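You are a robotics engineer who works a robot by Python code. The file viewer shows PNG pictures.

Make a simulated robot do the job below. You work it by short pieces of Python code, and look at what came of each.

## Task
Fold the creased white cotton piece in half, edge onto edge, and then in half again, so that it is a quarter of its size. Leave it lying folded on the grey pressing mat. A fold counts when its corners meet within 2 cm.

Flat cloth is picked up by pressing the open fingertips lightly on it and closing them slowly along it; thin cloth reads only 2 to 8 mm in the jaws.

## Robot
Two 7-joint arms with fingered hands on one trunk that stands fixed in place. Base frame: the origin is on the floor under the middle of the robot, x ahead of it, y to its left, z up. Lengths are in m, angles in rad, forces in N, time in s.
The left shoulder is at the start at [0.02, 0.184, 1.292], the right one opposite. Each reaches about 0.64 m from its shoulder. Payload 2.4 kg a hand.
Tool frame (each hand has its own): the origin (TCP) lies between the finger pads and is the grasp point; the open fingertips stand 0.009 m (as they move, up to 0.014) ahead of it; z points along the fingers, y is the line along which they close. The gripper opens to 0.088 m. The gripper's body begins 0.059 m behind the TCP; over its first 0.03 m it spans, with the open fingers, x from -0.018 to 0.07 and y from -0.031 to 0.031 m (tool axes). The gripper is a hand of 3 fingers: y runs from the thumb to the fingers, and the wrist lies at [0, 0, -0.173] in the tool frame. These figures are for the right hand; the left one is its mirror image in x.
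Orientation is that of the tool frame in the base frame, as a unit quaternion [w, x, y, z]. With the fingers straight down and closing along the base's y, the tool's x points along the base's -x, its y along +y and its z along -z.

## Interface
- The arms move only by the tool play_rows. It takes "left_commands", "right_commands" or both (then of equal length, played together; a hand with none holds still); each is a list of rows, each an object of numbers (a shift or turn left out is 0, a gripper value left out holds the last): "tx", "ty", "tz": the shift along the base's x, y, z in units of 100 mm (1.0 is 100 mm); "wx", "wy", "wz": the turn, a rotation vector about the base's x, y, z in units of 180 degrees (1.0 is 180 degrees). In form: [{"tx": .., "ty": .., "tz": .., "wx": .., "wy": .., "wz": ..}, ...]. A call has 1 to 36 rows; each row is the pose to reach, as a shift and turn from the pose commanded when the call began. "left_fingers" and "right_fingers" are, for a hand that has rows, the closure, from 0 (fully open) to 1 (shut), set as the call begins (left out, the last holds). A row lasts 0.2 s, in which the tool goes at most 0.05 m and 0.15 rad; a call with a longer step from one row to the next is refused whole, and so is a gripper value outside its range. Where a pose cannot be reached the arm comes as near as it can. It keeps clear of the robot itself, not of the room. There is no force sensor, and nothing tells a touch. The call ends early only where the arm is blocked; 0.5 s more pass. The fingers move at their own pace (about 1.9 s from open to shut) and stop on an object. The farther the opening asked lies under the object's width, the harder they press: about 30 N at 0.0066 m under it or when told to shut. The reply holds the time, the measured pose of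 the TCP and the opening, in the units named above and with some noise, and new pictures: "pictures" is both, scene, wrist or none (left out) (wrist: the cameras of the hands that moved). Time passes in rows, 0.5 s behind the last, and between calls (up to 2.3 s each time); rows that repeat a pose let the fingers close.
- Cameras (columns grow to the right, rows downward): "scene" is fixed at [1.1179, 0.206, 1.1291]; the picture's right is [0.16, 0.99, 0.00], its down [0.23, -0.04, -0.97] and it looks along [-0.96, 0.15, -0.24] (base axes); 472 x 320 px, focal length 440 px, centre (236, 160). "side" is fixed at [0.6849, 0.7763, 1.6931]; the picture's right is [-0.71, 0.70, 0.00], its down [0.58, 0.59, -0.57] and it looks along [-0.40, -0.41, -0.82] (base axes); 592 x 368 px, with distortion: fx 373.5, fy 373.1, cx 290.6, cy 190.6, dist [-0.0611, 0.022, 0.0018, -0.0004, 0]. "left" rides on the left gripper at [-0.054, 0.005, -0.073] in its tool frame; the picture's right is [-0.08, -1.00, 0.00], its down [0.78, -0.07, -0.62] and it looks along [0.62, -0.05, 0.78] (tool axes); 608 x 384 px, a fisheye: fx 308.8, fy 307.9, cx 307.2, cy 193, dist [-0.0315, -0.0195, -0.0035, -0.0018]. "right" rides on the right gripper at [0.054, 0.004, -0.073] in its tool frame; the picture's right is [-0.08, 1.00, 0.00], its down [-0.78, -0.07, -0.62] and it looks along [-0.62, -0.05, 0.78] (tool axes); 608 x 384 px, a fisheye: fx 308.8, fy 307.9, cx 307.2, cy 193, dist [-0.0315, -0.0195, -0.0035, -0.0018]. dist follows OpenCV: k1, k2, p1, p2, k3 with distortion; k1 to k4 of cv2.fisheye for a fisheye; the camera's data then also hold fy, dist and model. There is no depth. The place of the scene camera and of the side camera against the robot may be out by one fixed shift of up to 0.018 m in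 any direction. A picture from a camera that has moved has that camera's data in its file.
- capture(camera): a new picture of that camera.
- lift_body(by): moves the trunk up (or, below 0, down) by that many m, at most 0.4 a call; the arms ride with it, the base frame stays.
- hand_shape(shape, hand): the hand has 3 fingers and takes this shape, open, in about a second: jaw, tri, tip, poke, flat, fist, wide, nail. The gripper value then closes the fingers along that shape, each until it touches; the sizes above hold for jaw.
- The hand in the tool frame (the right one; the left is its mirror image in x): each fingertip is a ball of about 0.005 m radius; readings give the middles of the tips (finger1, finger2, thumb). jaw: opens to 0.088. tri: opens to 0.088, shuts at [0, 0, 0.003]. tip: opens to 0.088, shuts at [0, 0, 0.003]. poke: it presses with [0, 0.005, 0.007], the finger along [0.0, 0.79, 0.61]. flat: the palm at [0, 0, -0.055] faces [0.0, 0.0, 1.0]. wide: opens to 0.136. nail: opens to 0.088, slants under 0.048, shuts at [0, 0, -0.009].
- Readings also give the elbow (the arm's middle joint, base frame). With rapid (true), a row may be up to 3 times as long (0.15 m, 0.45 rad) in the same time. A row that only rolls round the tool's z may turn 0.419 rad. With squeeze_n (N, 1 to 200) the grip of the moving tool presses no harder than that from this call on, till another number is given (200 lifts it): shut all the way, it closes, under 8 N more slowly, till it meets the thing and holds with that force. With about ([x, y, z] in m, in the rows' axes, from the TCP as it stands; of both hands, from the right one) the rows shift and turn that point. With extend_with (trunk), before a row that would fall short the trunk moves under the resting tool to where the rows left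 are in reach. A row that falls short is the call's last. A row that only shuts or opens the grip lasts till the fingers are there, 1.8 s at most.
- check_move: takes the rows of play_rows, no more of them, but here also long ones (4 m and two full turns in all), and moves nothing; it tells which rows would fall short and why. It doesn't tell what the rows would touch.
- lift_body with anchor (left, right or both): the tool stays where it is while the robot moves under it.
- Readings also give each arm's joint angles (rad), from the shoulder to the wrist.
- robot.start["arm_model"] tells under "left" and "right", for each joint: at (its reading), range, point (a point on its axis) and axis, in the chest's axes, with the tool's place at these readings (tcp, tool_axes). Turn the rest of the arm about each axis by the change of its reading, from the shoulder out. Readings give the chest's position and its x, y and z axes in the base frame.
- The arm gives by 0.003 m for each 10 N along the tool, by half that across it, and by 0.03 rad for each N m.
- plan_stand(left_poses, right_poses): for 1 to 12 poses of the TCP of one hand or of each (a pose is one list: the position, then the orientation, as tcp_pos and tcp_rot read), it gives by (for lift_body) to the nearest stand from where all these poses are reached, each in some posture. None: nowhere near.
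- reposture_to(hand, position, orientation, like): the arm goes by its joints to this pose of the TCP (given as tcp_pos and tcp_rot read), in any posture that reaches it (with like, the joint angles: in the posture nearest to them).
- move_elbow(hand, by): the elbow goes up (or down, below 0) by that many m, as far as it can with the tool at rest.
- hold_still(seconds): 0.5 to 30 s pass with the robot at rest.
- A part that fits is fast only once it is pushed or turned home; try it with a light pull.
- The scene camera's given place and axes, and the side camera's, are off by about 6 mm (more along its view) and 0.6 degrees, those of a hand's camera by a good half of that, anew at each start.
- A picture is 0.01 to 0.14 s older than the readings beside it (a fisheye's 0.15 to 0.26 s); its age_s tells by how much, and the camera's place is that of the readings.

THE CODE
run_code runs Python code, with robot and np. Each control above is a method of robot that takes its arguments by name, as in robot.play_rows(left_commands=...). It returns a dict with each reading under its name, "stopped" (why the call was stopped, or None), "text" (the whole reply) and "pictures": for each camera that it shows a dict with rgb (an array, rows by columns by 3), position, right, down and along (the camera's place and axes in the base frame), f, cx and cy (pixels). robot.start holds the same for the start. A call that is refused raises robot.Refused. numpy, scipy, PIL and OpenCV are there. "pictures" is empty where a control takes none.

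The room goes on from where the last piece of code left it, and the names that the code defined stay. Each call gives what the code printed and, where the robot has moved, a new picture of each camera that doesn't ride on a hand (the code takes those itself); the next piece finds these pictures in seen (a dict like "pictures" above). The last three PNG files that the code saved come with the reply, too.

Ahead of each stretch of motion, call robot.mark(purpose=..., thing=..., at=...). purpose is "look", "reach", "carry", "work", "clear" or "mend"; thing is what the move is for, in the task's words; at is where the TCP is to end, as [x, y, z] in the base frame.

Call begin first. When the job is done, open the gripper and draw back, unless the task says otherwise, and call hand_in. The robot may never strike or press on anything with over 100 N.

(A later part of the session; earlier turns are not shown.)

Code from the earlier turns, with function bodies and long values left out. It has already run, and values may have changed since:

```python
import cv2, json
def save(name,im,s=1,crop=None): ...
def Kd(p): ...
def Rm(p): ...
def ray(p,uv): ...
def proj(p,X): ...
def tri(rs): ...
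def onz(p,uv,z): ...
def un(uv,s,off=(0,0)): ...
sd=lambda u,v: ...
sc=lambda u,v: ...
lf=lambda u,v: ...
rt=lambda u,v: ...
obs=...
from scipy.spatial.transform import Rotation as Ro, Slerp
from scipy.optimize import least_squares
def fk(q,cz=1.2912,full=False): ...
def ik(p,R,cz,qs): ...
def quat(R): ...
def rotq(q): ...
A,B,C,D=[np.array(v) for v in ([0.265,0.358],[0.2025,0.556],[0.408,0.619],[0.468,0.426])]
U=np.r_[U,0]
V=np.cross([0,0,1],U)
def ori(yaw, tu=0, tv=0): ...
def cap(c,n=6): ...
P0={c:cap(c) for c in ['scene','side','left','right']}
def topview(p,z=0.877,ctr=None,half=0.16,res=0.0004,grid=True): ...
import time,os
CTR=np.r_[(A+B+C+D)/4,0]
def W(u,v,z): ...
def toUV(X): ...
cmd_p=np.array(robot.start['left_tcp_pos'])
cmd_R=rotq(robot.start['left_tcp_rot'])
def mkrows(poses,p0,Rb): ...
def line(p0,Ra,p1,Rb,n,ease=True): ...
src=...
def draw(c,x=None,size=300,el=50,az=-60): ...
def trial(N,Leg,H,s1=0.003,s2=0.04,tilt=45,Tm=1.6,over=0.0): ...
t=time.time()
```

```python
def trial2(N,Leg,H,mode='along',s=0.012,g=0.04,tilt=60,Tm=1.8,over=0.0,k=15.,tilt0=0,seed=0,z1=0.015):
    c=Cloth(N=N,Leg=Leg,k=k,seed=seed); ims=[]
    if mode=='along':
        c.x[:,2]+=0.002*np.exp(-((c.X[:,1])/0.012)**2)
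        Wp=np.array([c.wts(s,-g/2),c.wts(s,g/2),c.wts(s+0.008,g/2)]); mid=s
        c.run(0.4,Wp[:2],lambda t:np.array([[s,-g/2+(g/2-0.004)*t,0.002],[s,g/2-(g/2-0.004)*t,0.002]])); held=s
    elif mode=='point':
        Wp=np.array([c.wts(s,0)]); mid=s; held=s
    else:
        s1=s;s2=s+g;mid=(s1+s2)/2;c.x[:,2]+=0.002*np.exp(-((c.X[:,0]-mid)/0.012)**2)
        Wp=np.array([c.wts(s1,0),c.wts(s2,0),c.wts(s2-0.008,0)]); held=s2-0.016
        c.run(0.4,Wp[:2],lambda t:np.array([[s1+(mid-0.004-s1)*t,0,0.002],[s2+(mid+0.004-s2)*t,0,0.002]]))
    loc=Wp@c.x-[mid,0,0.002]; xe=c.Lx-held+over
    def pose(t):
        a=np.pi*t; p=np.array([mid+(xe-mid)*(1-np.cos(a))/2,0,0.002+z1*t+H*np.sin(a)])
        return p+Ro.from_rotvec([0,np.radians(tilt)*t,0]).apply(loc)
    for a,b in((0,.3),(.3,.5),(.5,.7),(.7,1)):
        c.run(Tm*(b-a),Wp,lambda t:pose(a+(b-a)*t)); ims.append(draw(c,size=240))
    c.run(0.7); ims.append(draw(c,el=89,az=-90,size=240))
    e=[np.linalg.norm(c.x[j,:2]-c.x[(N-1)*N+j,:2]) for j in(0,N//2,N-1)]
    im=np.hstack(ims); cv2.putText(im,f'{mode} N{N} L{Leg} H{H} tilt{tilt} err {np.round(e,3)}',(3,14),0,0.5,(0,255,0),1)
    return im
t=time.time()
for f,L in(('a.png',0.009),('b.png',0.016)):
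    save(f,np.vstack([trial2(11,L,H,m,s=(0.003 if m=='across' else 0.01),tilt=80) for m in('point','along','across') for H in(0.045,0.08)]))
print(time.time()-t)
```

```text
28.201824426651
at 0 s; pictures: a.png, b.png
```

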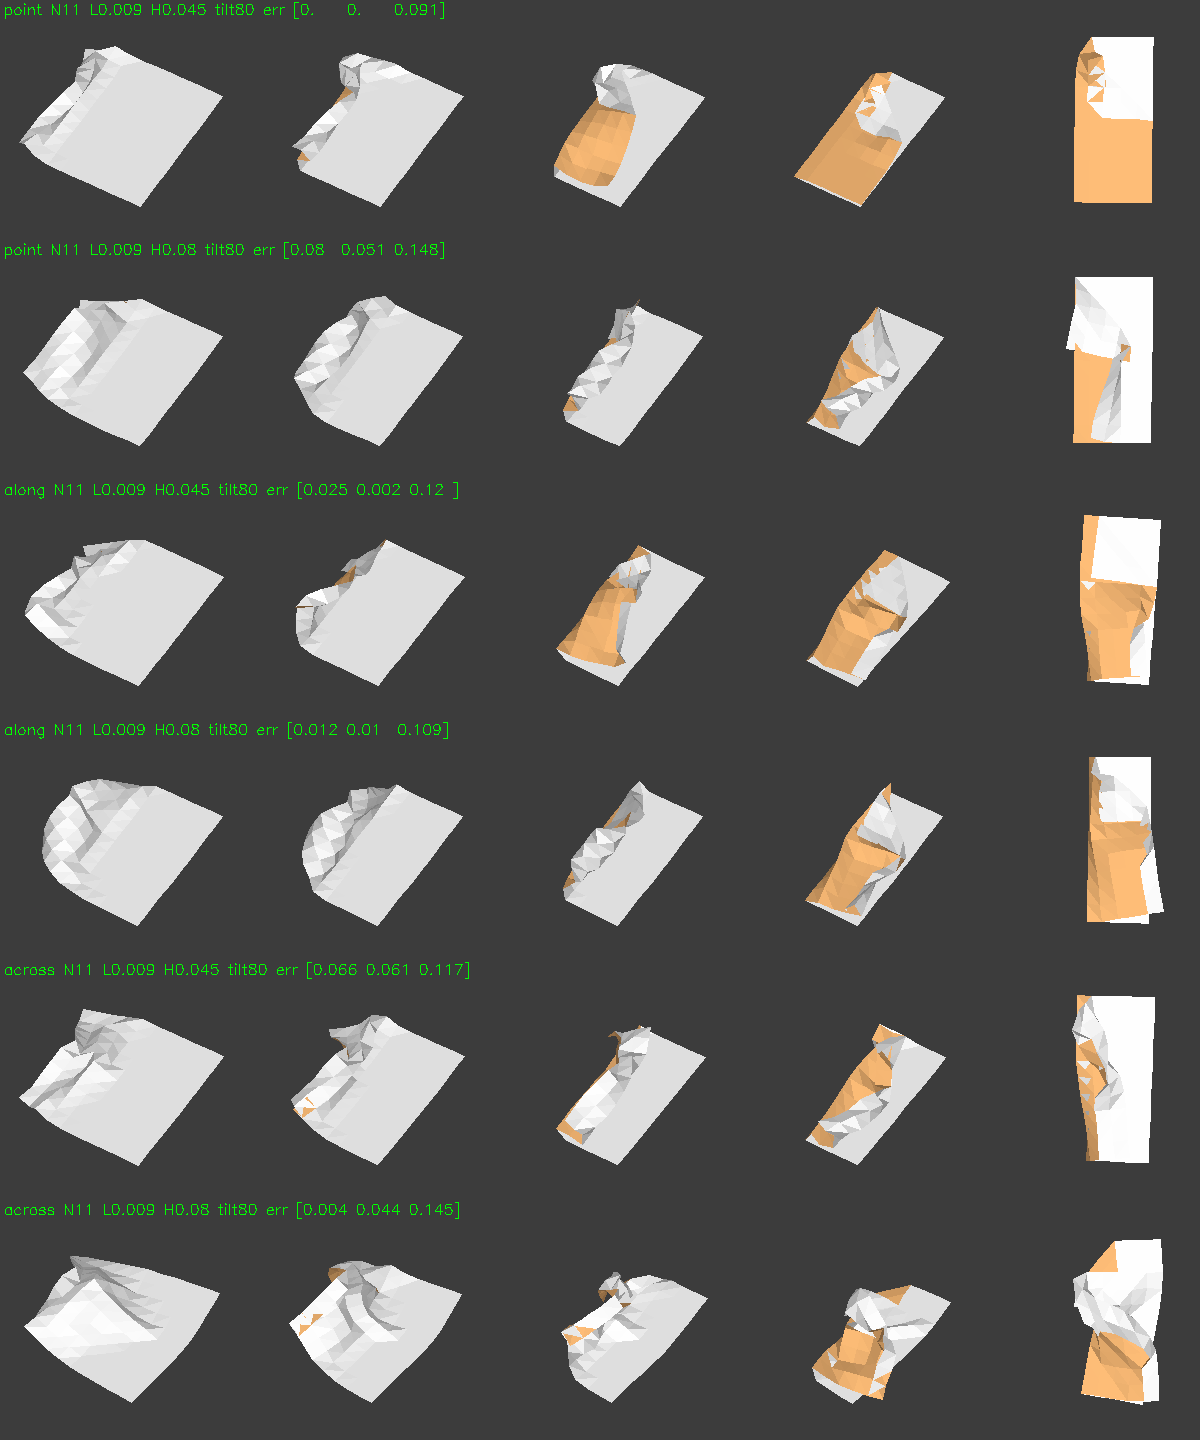

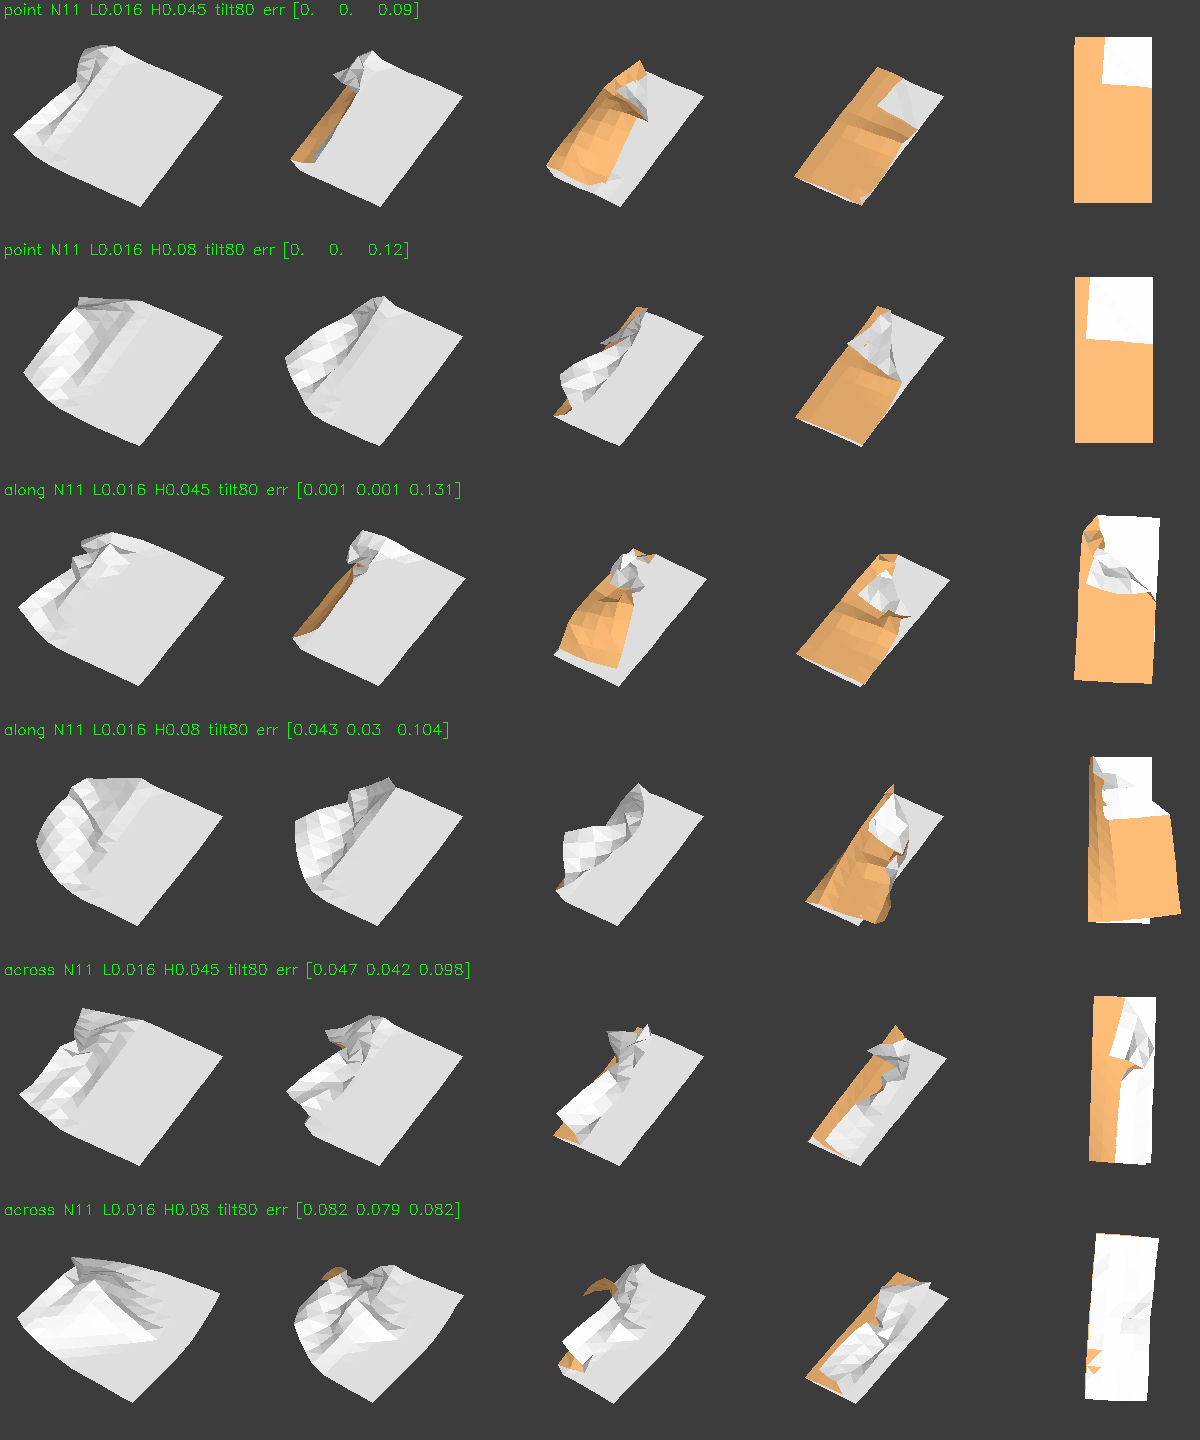

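```python
src=src.replace("ok=(b1>-0.1)&(b2>-0.1)&(b1+b2<1.1)&(abs(h)<2*s.rad)",
"ins=(b1>-0.05)&(b2>-0.05)&(b1+b2<1.05); sd=s.side[s.ci,s.ct]; up=(abs(h)>2*s.rad)|(sd==0)|((b1<-0.3)|(b2<-0.3)|(b1+b2>1.3)); sd=np.where(up,np.sign(h),sd); s.side[s.ci,s.ct]=sd; ok=ins&(h*sd<2*s.rad)")
src=src.replace("np.sign(h[ok])[:,None]","sd[ok][:,None]").replace("0.08*s.k*(2*s.rad-abs(h[ok]))","0.03*m/dt/dt/3*(2*s.rad-(h*sd)[ok])")
src=src.replace("s.it=0","s.it=0; s.side=np.zeros((n,len(s.T)))").replace("seed=0):","seed=0,diag=0):")
src=src.replace("T+=[[a,b,c],[a,c,d]]","T+=[[a,b,c],[a,c,d]] if (diag==0 or (diag==2 and (i+j)%2)) else [[a,b,d],[b,c,d]]")
src=src.replace("s.dt=0.9/np.sqrt(6*k/s.m)","s.dt=min(0.9/np.sqrt(6*k/s.m),0.001)").replace("f+=Wp.T@(s.k*","f+=Wp.T@(0.15*m/dt/dt*")
exec(src)
def pinch(c,m1,m2,T=0.5):
    # material points m1,m2 are drawn together
    w=np.array([c.wts(*m1),c.wts(*m2)]); p=w@c.x; mid=p.mean(0); d=(p[1]-p[0])/np.linalg.norm(p[1]-p[0])
    mm=(np.array(m1)+m2)/2; c.x[:,2]+=0.003*np.exp(-(np.linalg.norm(c.X[:,:2]-mm,axis=1)/0.015)**2)
    e=np.array([mid-0.004*d,mid+0.004*d]); c.run(T,w,lambda t:p+(e-p)*t); return w,mid
def carry(c,w,p0,p1,H,tilt,T=1.8,ims=None,cuts=(0,.5,1)):
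    loc=w@c.x-p0; d=p1-p0; ax=np.cross([0,0,1],d); ax/=np.linalg.norm(ax)
    def pose(t):
        a=np.pi*t; return p0+d*(1-np.cos(a))/2+[0,0,H*np.sin(a)]+Ro.from_rotvec(ax*np.radians(tilt)*t).apply(loc)
    for a,b in zip(cuts[:-1],cuts[1:]):
        c.run(T*(b-a),w,lambda t:pose(a+(b-a)*t))
        if ims is not None: ims.append(draw(c,size=200))
    c.run(0.6)
    if ims is not None: ims.append(draw(c,el=89,az=-90,size=200))
def errs(c):
    N=c.N; return np.array([np.linalg.norm(c.x[j,:2]-c.x[(N-1)*N+j,:2]) for j in(0,N//2,N-1)])
def stratA(H=0.05,**kw):
    c=Cloth(Lx=0.22,Ly=0.205,**kw); ims=[]; s=0.008
    w,p=pinch(c,(s,-0.02),(s,0.02)); carry(c,w,p,np.array([c.Lx-s,0,0.015]),H,50,ims=ims)
    return ims,errs(c)
def stratB(H=0.04,H2=0.05,**kw):
    c=Cloth(Lx=0.22,Ly=0.205,**kw); ims=[]; s=0.008; y=c.Ly/2
    w,p=pinch(c,(s,-y+0.005),(s,-y+0.045)); carry(c,w,p,np.array([c.Lx-s,-y+0.03,0.015]),H,50,ims=ims)
    w,p=pinch(c,(s,y-0.005),(s,y-0.045)); t=c.wts(c.Lx-s,y-0.02)@c.x; t[2]=0.015; carry(c,w,p,t,H2,50,ims=ims,cuts=(0,1))
    return ims,errs(c)
t=time.time(); rows=[]
for kw in [dict(N=11,Leg=L,k=k,diag=d) for L,k in((0.006,3),(0.012,3),(0.012,15)) for d in(0,1)]:
    a,ea=stratA(**kw); b,eb=stratB(**kw); im=np.hstack(a+b)
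    cv2.putText(im,f'{kw} A{ea.round(3)} B{eb.round(3)}',(3,14),0,0.5,(0,255,0),1); rows.append(im)
save('a.png',np.vstack(rows)); print(time.time()-t)
```

```text
29.082122087478638
at 0 s; pictures: a.png
```

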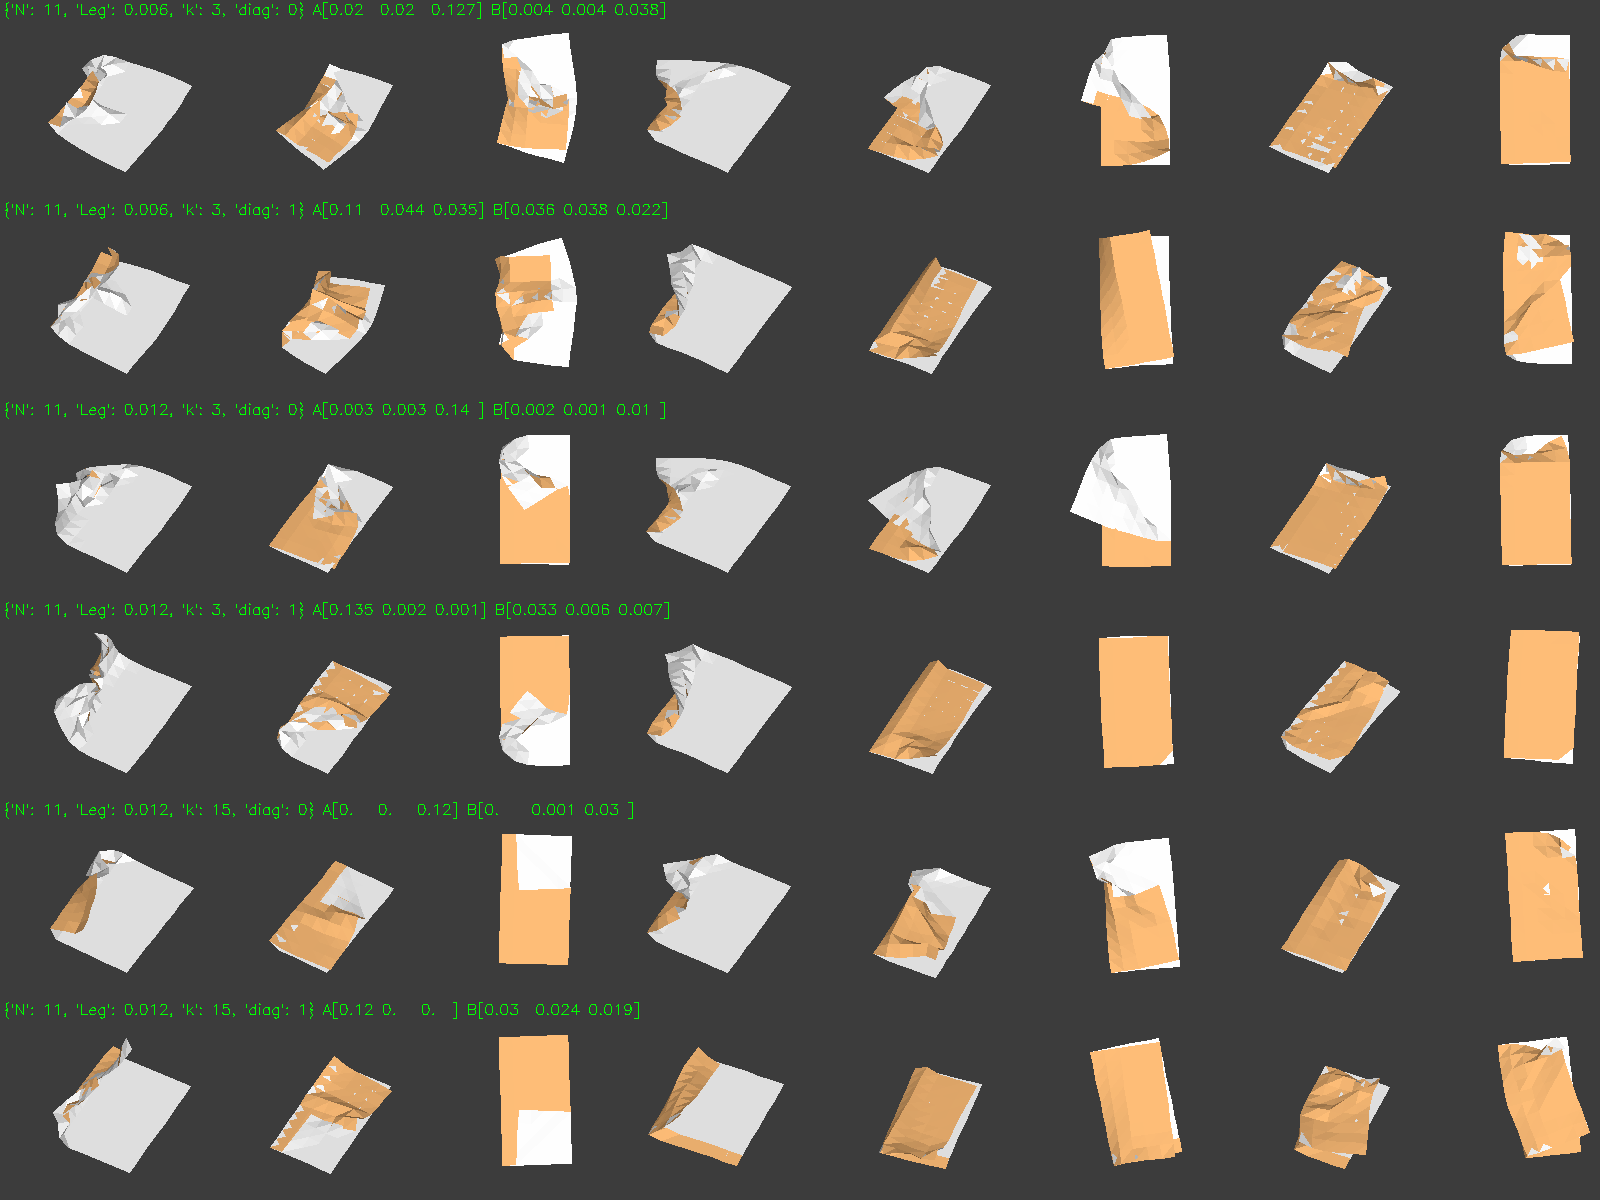

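```python
for dz in (0.15,0.18,0.21):
  for tu in (20,24,28):
    g=W(0.098,-0.075,0.882+dz)
    ps=line(cmd_p,cmd_R,g+[0,0,0.06],ori(0,tu),10)+[(g,ori(0,tu))]+line(g+[0,0,0.03],ori(0,tu),W(-0.10,-0.075,0.91+dz),ori(0,65),10)+[(W(-0.10,-0.075,0.89+dz),ori(0,65))]
    r=robot.check_move(left_commands=mkrows(ps,cmd_p,cmd_R))
    print(dz,tu,r['text'].split('\n')[0])
for cz in (1.08,1.11,1.14):
    for qs in (np.array([2.,0.8,-0.5,1,0.5,-0.8,0.6]),np.array([2.6,0.8,0.5,1,2.0,0.9,-1.5])):
        q,ep,er=ik(W(0.098,-0.075,0.882),ori(0,24),cz,qs); print(cz,q.round(2),round(ep,4),fk(q,cz,True)[2][3].round(3))
        for p,R in line(W(0.098,-0.075,0.91),ori(0,24),W(-0.10,-0.075,0.9),ori(0,65),10): q,ep,er=ik(p,R,cz,q)
        print('   end',q.round(2),round(ep,4),fk(q,cz,True)[2][3].round(3))
```

```text
0.15 20 every row is in reach
0.15 24 every row is in reach
0.15 28 every row is in reach
0.18 20 every row is in reach
0.18 24 every row is in reach
0.18 28 every row is in reach
0.21 20 every row is in reach
0.21 24 every row is in reach
0.21 28 every row is in reach
1.08 [ 1.91  0.44 -0.45  0.87  0.6  -0.68  0.97] 0.0 [0.228 0.297 1.129]
   end [ 2.97  1.04 -0.95  2.43 -0.65  1.08  1.05] 0.0 [0.053 0.402 1.178]
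1.08 [ 1.89  0.86  0.56  0.87  2.23  0.75 -1.48] 0.0 [0.186 0.357 1.111]
   end [ 2.97  1.04 -0.95  2.43 -0.65  1.08  1.05] 0.0 [0.053 0.402 1.178]
1.11 [ 1.81  0.46 -0.41  0.82  0.62 -0.64  0.96] 0.0 [0.23  0.3   1.137]
   end [ 2.96  1.21 -0.96  2.35 -0.68  1.09  0.96] 0.0 [0.047 0.416 1.171]
1.11 [ 1.77  0.84  0.6   0.82  2.27  0.69 -1.51] 0.0 [0.192 0.353 1.122]
   end [ 2.96  1.21 -0.96  2.35 -0.68  1.09  0.96] 0.0 [0.047 0.416 1.171]
1.14 [ 1.69  0.48 -0.36  0.73  0.65 -0.62  0.96] 0.0 [0.23  0.303 1.141]
   end [ 2.76  1.32 -0.81  2.25 -0.72  1.12  0.95] 0.0 [0.052 0.421 1.171]
1.14 [ 1.63  0.81  0.66  0.73  2.31  0.66 -1.56] 0.0 [0.198 0.348 1.13 ]
   end [ 2.16  2.35  0.48  2.25 -0.19  0.54 -0.38] 0.0 [-0.099  0.363  1.032]
at 0 s; pictures: scene, side
```

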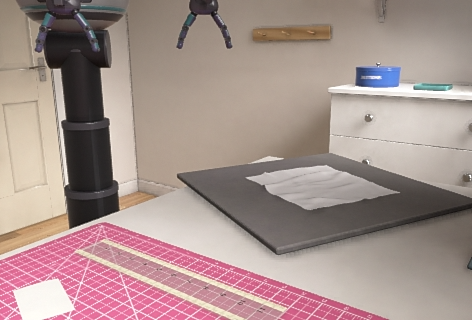

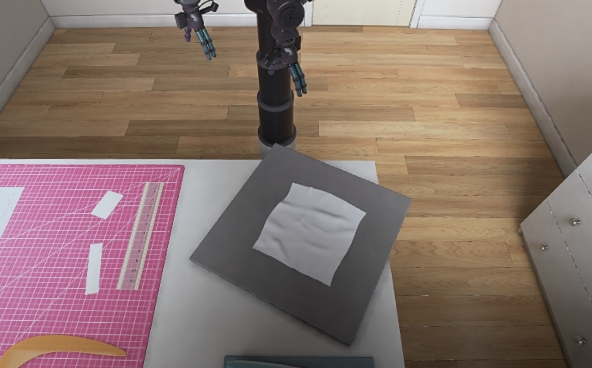

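```python
LOG=[]
def rep(r):
    global last
    last=r; p=np.array(r['left_tcp_pos']); R=rotq(r['left_tcp_rot'])
    tips=p+np.array(r['left_fingertips'])@R.T
    print('t',r['time_s'],'stop',r['stopped'],'uvz',toUV(p),'err mm',((p-cmd_p)*1000).round(1),'rot err',Ro.from_matrix(R@cmd_R.T).as_rotvec().round(3),'open',r['left_opening'])
    print(' tips tool',r['left_fingertips'],'tips uvz',[toUV(t).round(4).tolist() for t in tips])
    print(' q',r['left_joint angles'],'elbow',r['left_elbow'],'chest',r['chest position'])
def play(poses,f=None,**kw):
    global cmd_p,cmd_R
    a=dict(left_commands=mkrows(poses,cmd_p,cmd_R),**kw)
    if f is not None: a['left_fingers']=float(f)
    r=robot.play_rows(**a); cmd_p=np.array(poses[-1][0],float); cmd_R=poses[-1][1]; rep(r); LOG.append(r['text'])
    if r['stopped'] or 'short' in r['text']: print(r['text'])
    return r
g=W(0.098,-0.075,0.882+0.17+0.05)
robot.mark(purpose='reach',thing='white cotton piece',at=[float(x) for x in W(0.098,-0.075,0.882)])
r=play(line(cmd_p,cmd_R,g,ori(0,22),9),f=0.5)
L1=cap('left',4); S1=cap('side',4); N1=cap('scene',4)
save('a.png',L1['rgb'],2)
```

```text
t 2.4 stop None uvz [ 0.0985 -0.0771  1.0999] err mm [ 1.1 -1.9 -2.1] rot err [-0.001  0.001  0.   ] open 0.044
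 tips tool [[-0.0081, 0.027, 0.0029], [0.0078, 0.0264, 0.0025], [0.0005, -0.0279, 0.0031]] tips uvz [[0.1071, -0.0501, 1.1002], [0.0922, -0.0507, 1.0946], [0.0992, -0.105, 1.0969]]
 q [1.899, 0.784, 0.431, 0.791, 2.438, 0.796, -1.58] elbow [0.1918, 0.3436, 1.3289] chest [-0.0004, -0.0006, 1.2931]
at 2 s; pictures: scene, side, a.png
```

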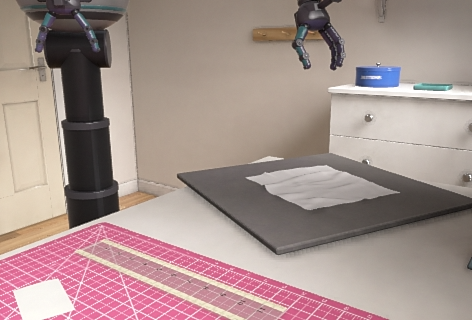

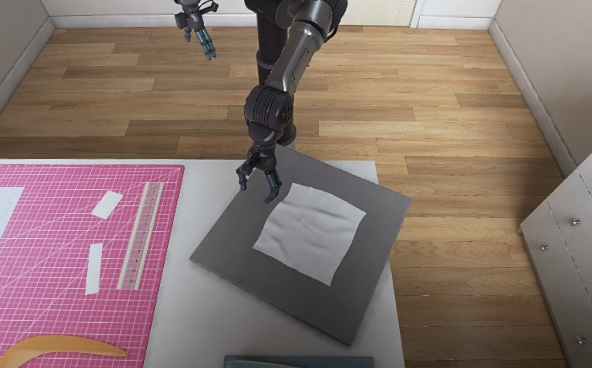

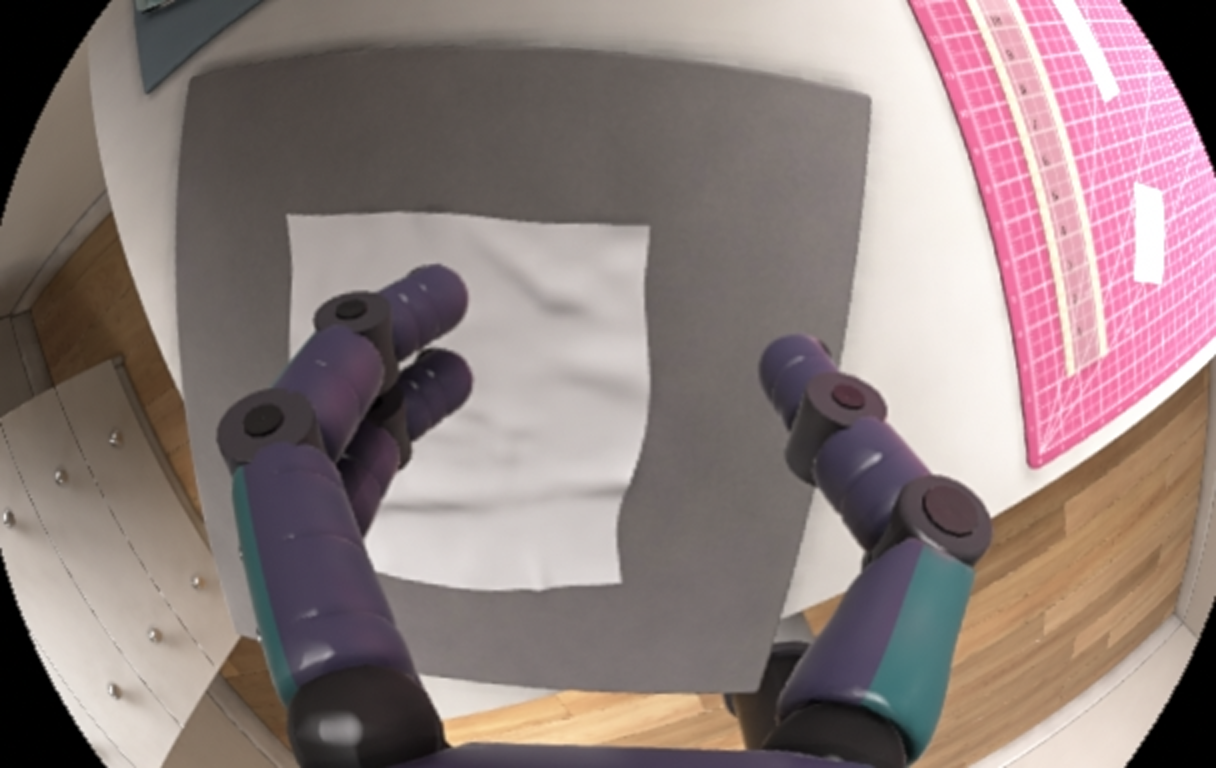

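```python
r=robot.lift_body(by=-0.17); cmd_p=cmd_p+[0,0,-0.17]; rep(r)
L2=cap('left',4); S2=cap('side',4); N2=cap('scene',4)
save('a.png',L2['rgb'],2)
save('b.png',N2['rgb'],4,(200,90,420,240))
```

```text
t 5.1 stop None uvz [ 0.0981 -0.077   0.9307] err mm [ 0.7 -1.9 -1.3] rot err [-0.003  0.001 -0.002] open 0.044
 tips tool [[-0.0081, 0.027, 0.0029], [0.0078, 0.0264, 0.0025], [0.0005, -0.0279, 0.0031]] tips uvz [[0.1068, -0.05, 0.931], [0.0919, -0.0506, 0.9254], [0.0987, -0.1049, 0.9277]]
 q [1.908, 0.777, 0.41, 0.791, 2.459, 0.794, -1.587] elbow [0.1933, 0.3481, 1.1593] chest [0.0011, 0.0007, 1.1222]
at 5 s; pictures: scene, side, a.png, b.png
```

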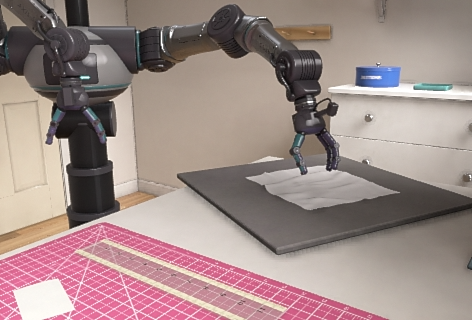

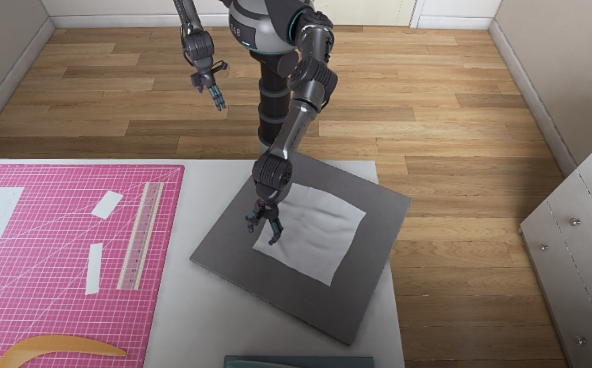

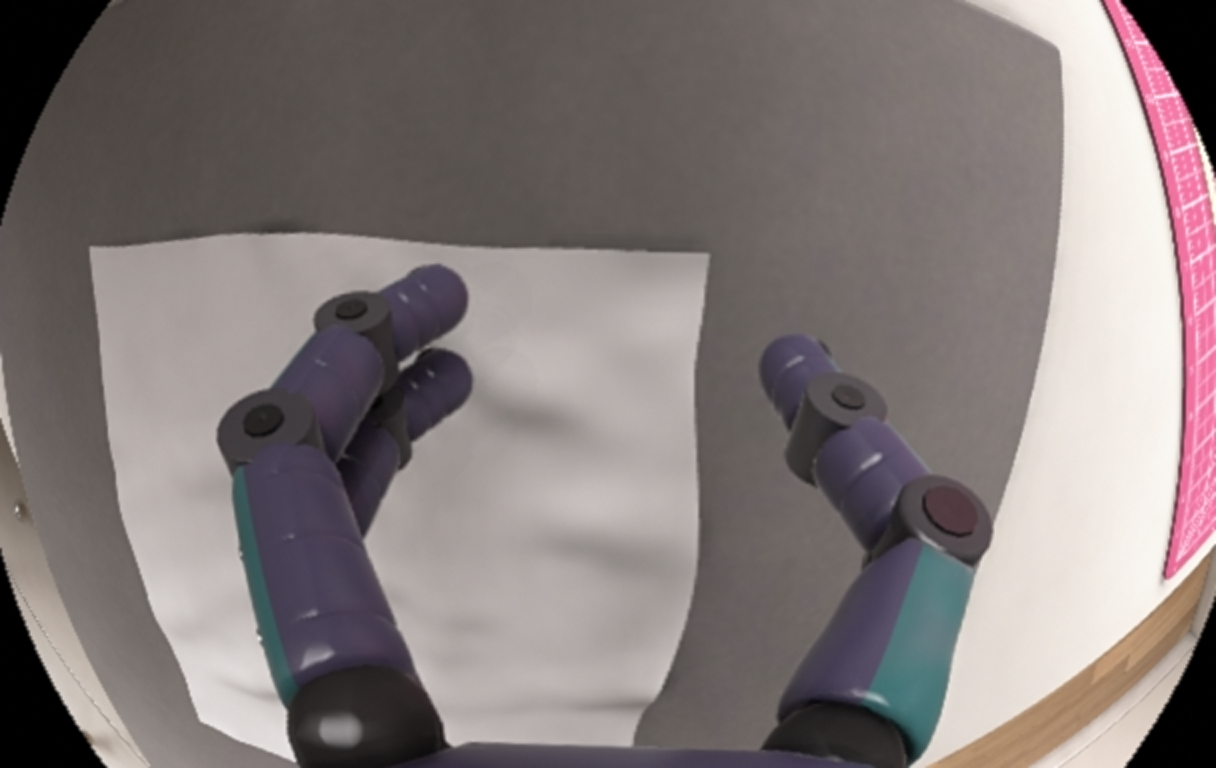

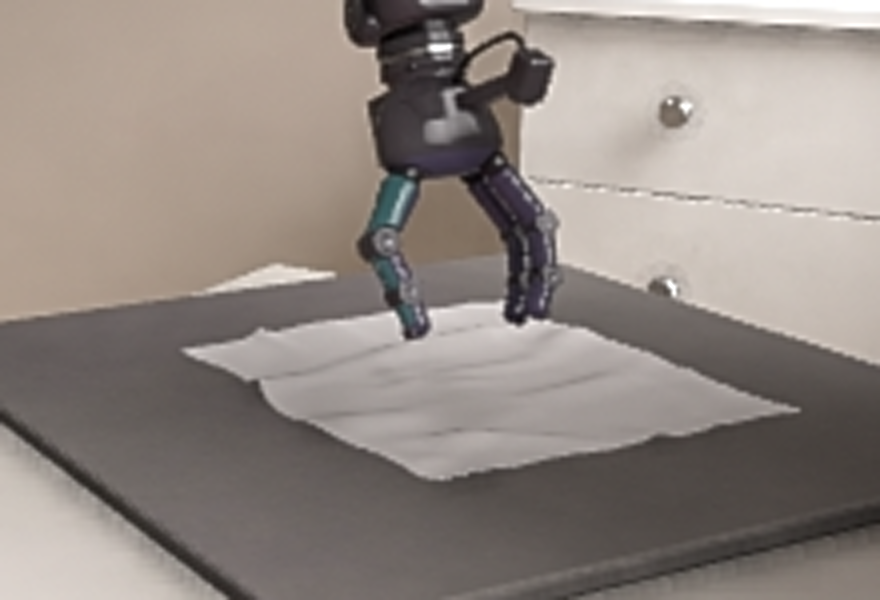

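```python
h2=lambda u,v:un((u,v),2)
def adj(p,d,local=False):
    p=dict(p); R=Rm(p)
    if local: p['position']=p['position']+R@d[:3]; R=R@Ro.from_rotvec(d[3:]).as_matrix()
    else: p['position']=p['position']+d[:3]; R=Ro.from_rotvec(d[3:]).as_matrix()@R
    p['right'],p['down'],p['along']=R.T; return p
views={'side':P0['side'],'scene':P0['scene'],'left':P0['left'],'right':P0['right'],'L1':L1,'L2':L2}
ob={k:dict(v) for k,v in obs.items()}
ob['A']['L1']=h2(622,582); ob['C']['L1']=h2(287,214); ob['D']['L1']=h2(650,226)
ob['C']['L2']=h2(89,246); ob['D']['L2']=h2(710,254); ob['B']['L2']=h2(200,720)
ob['M4']['L1']=h2(871,96); ob['M4']['L2']=h2(1060,48); ob['M1']['L1']=h2(757,692); ob['M3']={'L1':h2(190,77),'side':sd(721,897)}
names=list(ob)
pl=np.array(last['left_tcp_pos']); Rl=rotq(last['left_tcp_rot']); tipsW=pl+np.array(last['left_fingertips'])@Rl.T
fix=[('L2',tipsW[0],h2(437,296),1.5),('L2',tipsW[1],h2(443,379),1.5),('L2',tipsW[2],h2(789,368),1.5),
 ('scene',tipsW[2],un((417,328),4,(200,90)),0.8),('scene',tipsW[1],un((517,314),4,(200,90)),0.8),('scene',tipsW[0],un((539,310),4,(200,90)),0.8)]
grp={'side':0,'scene':1,'left':2,'L1':2,'L2':2,'right':3}
def res(x):
    d=x[:24].reshape(4,6); X=x[24:].reshape(-1,3); out=[]
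    vs={k:adj(v,d[grp[k]],grp[k]>1) for k,v in views.items()}
    for i,n in enumerate(names):
        for c,uv in ob[n].items(): out+=list((proj(vs[c],X[i])[0]-uv)/(0.6 if c!='right' else 1.2))
    for c,Xp,uv,s in fix: out+=list((proj(vs[c],Xp)[0]-uv)/s)
    for g_,(st,sr) in enumerate([(0.010,0.01),(0.010,0.01),(0.003,0.006),(0.003,0.006)]): out+=list(d[g_,:3]/st)+list(d[g_,3:]/sr)
    zi=[X[names.index(m),2] for m in('M1','M2','M3','M4')]; out+=list((zi-np.mean(zi))/0.001)
    return np.array(out)
x0=np.r_[np.zeros(24),np.concatenate([tri([ray(views[c],uv) for c,uv in ob[n].items()])[0] for n in names])]
s=least_squares(res,x0); DC=s.x[:24].reshape(4,6); print(DC, s.cost)
cov=np.linalg.inv(s.jac.T@s.jac); sdv=np.sqrt(np.diag(cov))[24:].reshape(-1,3)
XX=dict(zip(names,s.x[24:].reshape(-1,3)))
for i,n in enumerate(names): print(n,XX[n],toUV(XX[n]),sdv[i])
print(s.fun.round(1))
```

```text
[[-0.0005  0.0012 -0.0097 -0.001  -0.0032  0.0022]
 [ 0.0104 -0.0012 -0.0037 -0.0122 -0.0085  0.0034]
 [ 0.0002  0.0006 -0.0012 -0.0012  0.004  -0.0038]
 [-0.0016  0.0008  0.0023 -0.002  -0.0056  0.0004]] 12.860541190434024
A [0.2678 0.3564 0.8652] [-0.1055 -0.1062  0.8652] [0.0013 0.001  0.0015]
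B [0.2009 0.5562 0.8628] [-0.1082  0.1045  0.8628] [0.0012 0.0008 0.0013]
C [0.4106 0.622  0.8627] [0.1115 0.1031 0.8627] [0.0007 0.001  0.0012]
D [0.4732 0.4261 0.8655] [ 0.1113 -0.1025  0.8655] [0.0005 0.0005 0.0012]
M1 [0.2014 0.2175 0.8622] [-0.2112 -0.2182  0.8622] [0.0011 0.0009 0.0013]
M2 [0.0785 0.612  0.8616] [-0.2078  0.195   0.8616] [0.0015 0.0015 0.0013]
M4 [0.5983 0.3406 0.8624] [ 0.2044 -0.2222  0.8624] [0.001  0.0008 0.001 ]
M3 [0.4738 0.7372 0.8622] [0.2069 0.1935 0.8622] [0.001  0.0014 0.0014]
[ 0.2 -0.5  0.4  0.2 -0.3  0.3  0.1  0.  -0.4  0.3 -0.9  0.7 -0.4  0.1
 -0.4  0.1  0.2  0.6  0.   0.4  1.1 -0.1 -0.8  0.3  0.  -0.1  1.6  0.2
 -0.4  0.   0.8  0.1 -0.1  0.3  0.8 -0.  -0.6 -0.6  0.3 -0.1 -0.4 -0.7
 -1.  -0.5  0.7 -0.1 -0.3  0.5 -0.1  0.  -0.1  0.   0.2  0.1 -0.3 -0.
  0.2  0.   0.2  0.1 -0.7 -0.7  0.9  0.5 -0.4 -0.5  0.2  0.2 -1.2 -0.3
 -0.5 -0.5 -0.1  0.1 -1.  -0.1 -0.3  0.2  1.  -0.1 -0.4 -1.2 -0.8  0.3
  0.1  0.2 -0.4 -0.2  0.7 -0.6 -0.5  0.3  0.8 -0.3 -0.9  0.1  0.1 -0.5
  0.1  0.3]
at 5 s; pictures: none, as the robot has not moved
```

```python
ZM=0.862
def cam(c,n=4):
    p=cap(c,n); return adj(p,DC[grp[c]],grp[c]>1)
cmd_p=cmd_p+np.array([0.0009,-0.0019,-0.0016])
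Rg=ori(0,23,3); th=np.array(last['left_fingertips'][2])
g=W(0.102,-0.097,0.8688)-Rg@th
print(toUV(g),[toUV(g+Rg@np.array(t)) for t in last['left_fingertips']])
ps=line(cmd_p,cmd_R,g+[0,0,0.008],Rg,4)+[(g+[0,0,0.003],Rg),(g,Rg)]
print(robot.check_move(left_commands=mkrows(ps,cmd_p,cmd_R))['text'])
robot.mark(purpose='reach',thing='white cotton piece',at=[float(x) for x in g])
r=play(ps)
L3=cam('left'); N3=cam('scene')
save('a.png',L3['rgb'],2); save('b.png',N3['rgb'],5,(230,130,410,230))
```

```text
[ 0.1012 -0.0693  0.8733] [array([ 0.1098, -0.0424,  0.8752]), array([ 0.095 , -0.0427,  0.8693]), array([ 0.102 , -0.097 ,  0.8688])]
every row is in reach
left fingertips at the last pose, as now bent (base frame): [[0.453, 0.483, 0.876], [0.439, 0.479, 0.869], [0.463, 0.429, 0.869]]
t 6.8 stop None uvz [ 0.1012 -0.0694  0.8746] err mm [-0.  -0.1  1.3] rot err [ 0.002 -0.002 -0.   ] open 0.044
 tips tool [[-0.0081, 0.027, 0.0029], [0.0078, 0.0264, 0.0025], [0.0005, -0.0279, 0.0031]] tips uvz [[0.1098, -0.0424, 0.8766], [0.095, -0.0427, 0.8707], [0.1019, -0.0971, 0.8701]]
 q [1.669, 0.742, 0.483, 0.661, 2.475, 0.682, -1.621] elbow [0.2061, 0.338, 1.1172] chest [0.001, 0.0007, 1.1222]
at 7 s; pictures: scene, side, a.png, b.png
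```

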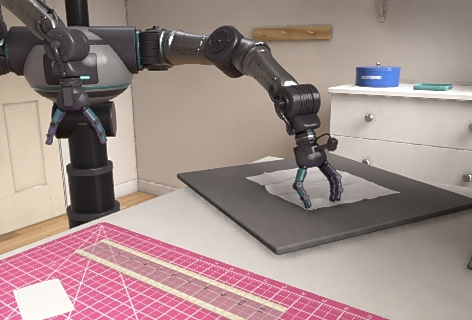

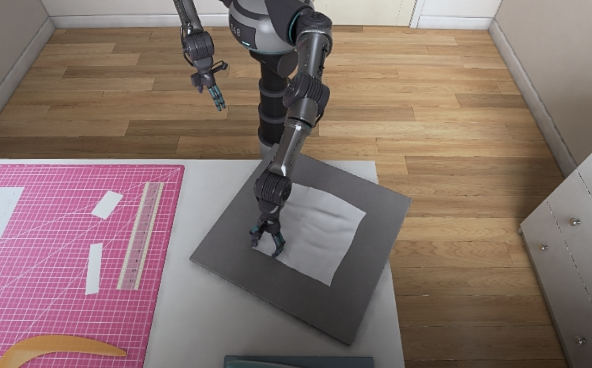

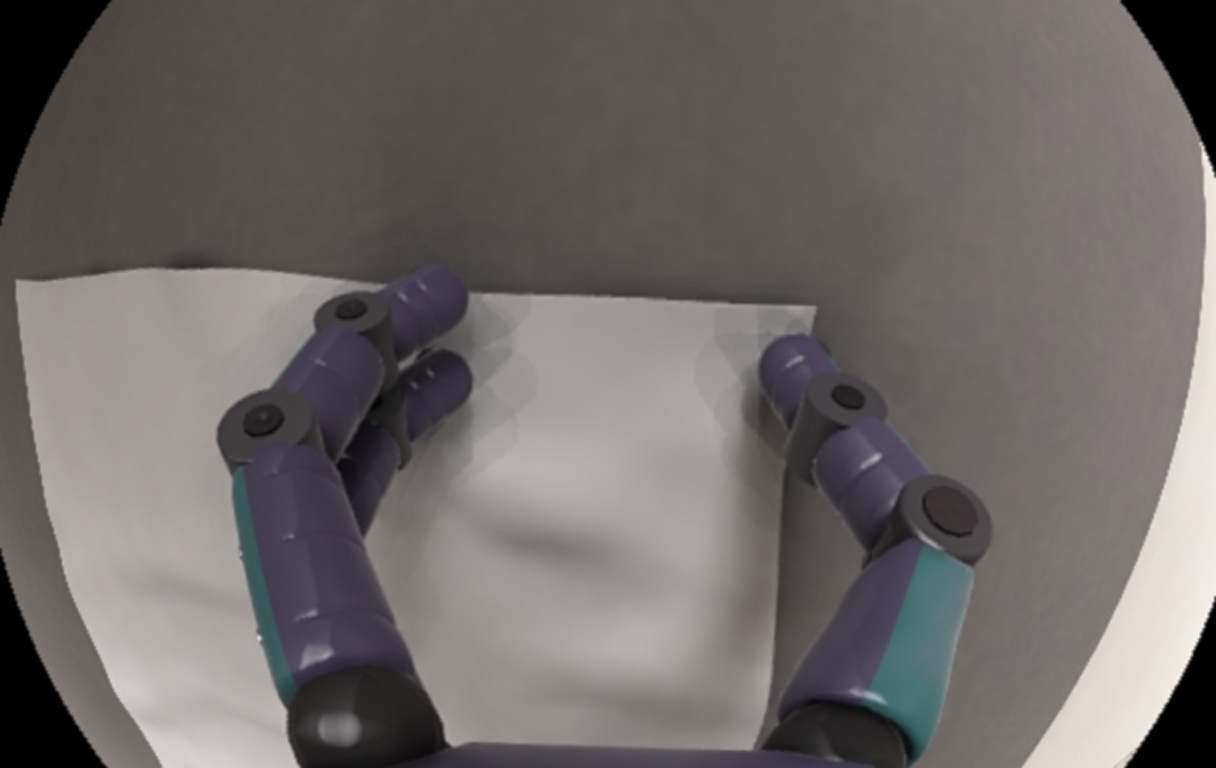

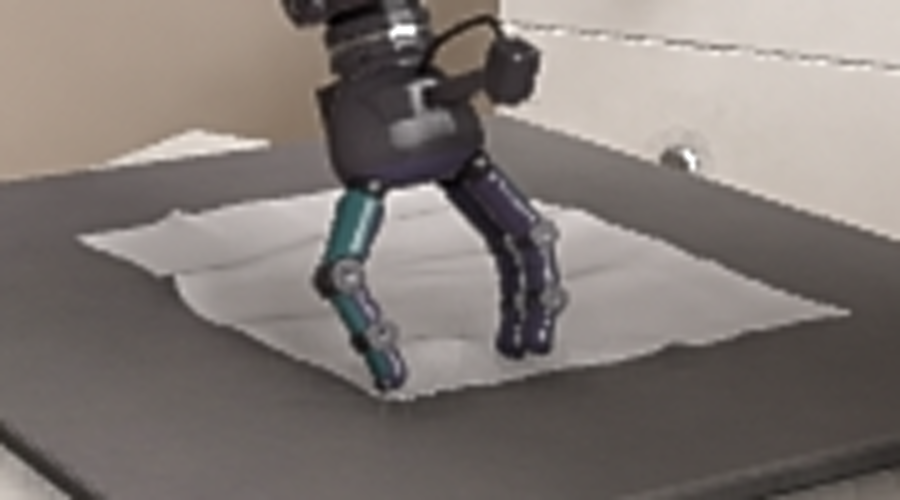

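```python
r=play([(cmd_p+0.002*V+[0,0,-0.0032],cmd_R)])
L4=cam('left'); save('a.png',L4['rgb'],3,(130,100,500,300))
```

```text
t 7.2 stop None uvz [ 0.101  -0.0678  0.8722] err mm [-0.  -0.6  2.1] rot err [ 0.    -0.002 -0.   ] open 0.0441
 tips tool [[-0.0081, 0.027, 0.0029], [0.0078, 0.0264, 0.0025], [0.0005, -0.0279, 0.0031]] tips uvz [[0.1096, -0.0409, 0.8741], [0.0949, -0.0412, 0.8682], [0.1018, -0.0955, 0.8677]]
 q [1.653, 0.74, 0.496, 0.641, 2.482, 0.686, -1.635] elbow [0.2069, 0.3376, 1.1126] chest [0.0006, 0.0002, 1.1223]
at 7 s; pictures: scene, side, a.png
```

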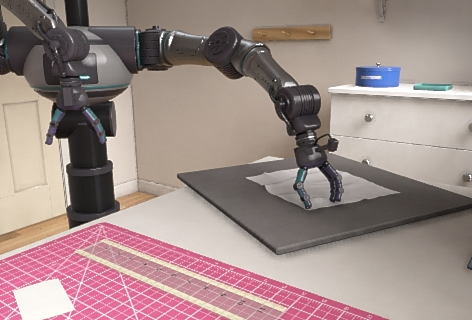

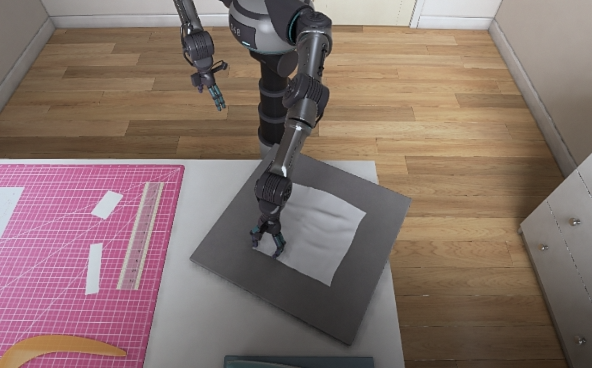

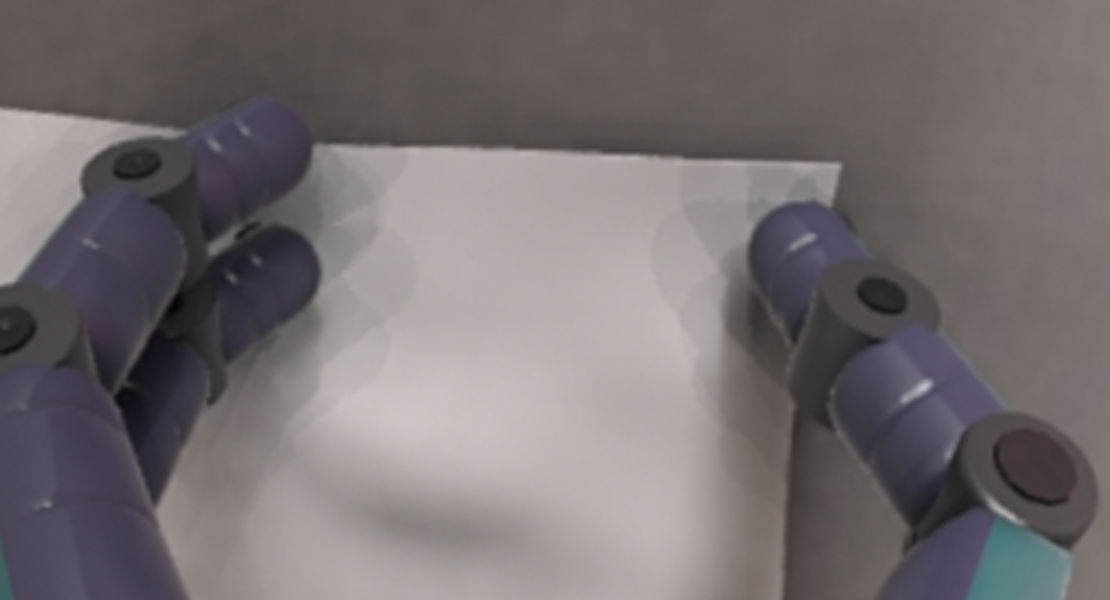

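```python
r=play([(cmd_p+0.001*V+[0,0,-0.0025],cmd_R)])
L5=cam('left'); save('a.png',L5['rgb'],3,(130,100,500,300))
```

```text
t 7.9 stop None uvz [ 0.1027 -0.0665  0.8721] err mm [1.5 0.3 4.5] rot err [ 0.    -0.004 -0.001] open 0.0439
 tips tool [[-0.0081, 0.027, 0.0029], [0.0079, 0.026, 0.0033], [0.0001, -0.0289, 0.0027]] tips uvz [[0.1113, -0.0396, 0.874], [0.0968, -0.0402, 0.8673], [0.1037, -0.0952, 0.8681]]
 q [1.642, 0.74, 0.503, 0.627, 2.485, 0.689, -1.644] elbow [0.2075, 0.3346, 1.1148] chest [0.0001, -0.0007, 1.122]
at 8 s; pictures: scene, side, a.png
```

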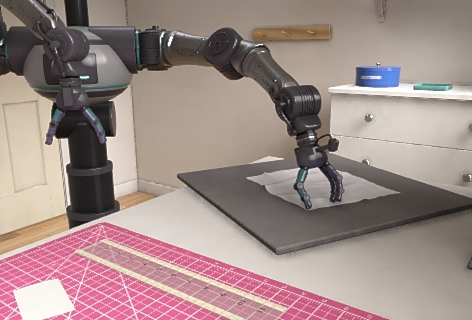

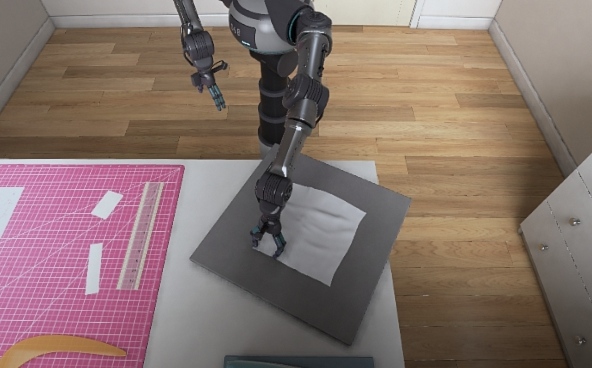

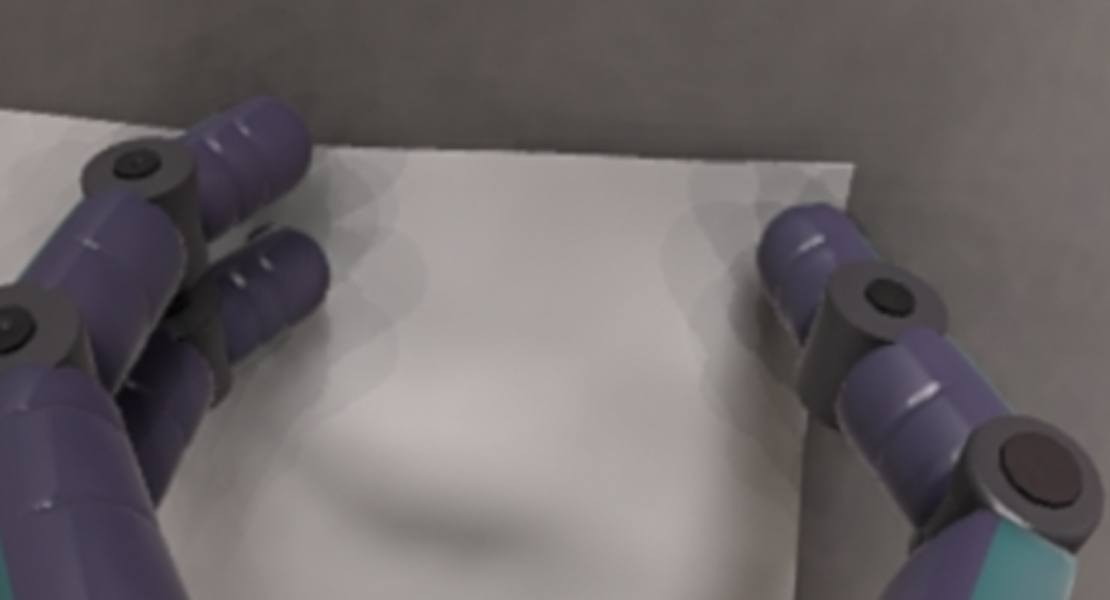

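```python
robot.mark(purpose='work',thing='white cotton piece',at=[float(x) for x in cmd_p+0.014*V])
r=play([(cmd_p+0.004*V+[0,0,0.0005],cmd_R),(cmd_p+0.007*V+[0,0,0.0008],cmd_R)],f=0.75)
L6=cam('left'); N6=cam('scene'); save('a.png',L6['rgb'],2); save('b.png',N6['rgb'],5,(230,130,410,230))
```

```text
t 8.8 stop None uvz [ 0.1012 -0.0579  0.8721] err mm [-0.5  1.3  3.7] rot err [ 0.003 -0.004 -0.002] open 0.0253
 tips tool [[-0.008, 0.0167, 0.0032], [0.0077, 0.0177, 0.0021], [-0.0004, -0.0173, 0.0019]] tips uvz [[0.1098, -0.0413, 0.8732], [0.095, -0.04, 0.8681], [0.1023, -0.0751, 0.8696]]
 q [1.628, 0.756, 0.522, 0.599, 2.492, 0.703, -1.679] elbow [0.2042, 0.3367, 1.1087] chest [-0.0004, 0.0006, 1.1216]
at 10 s; pictures: scene, side, a.png, b.png
```

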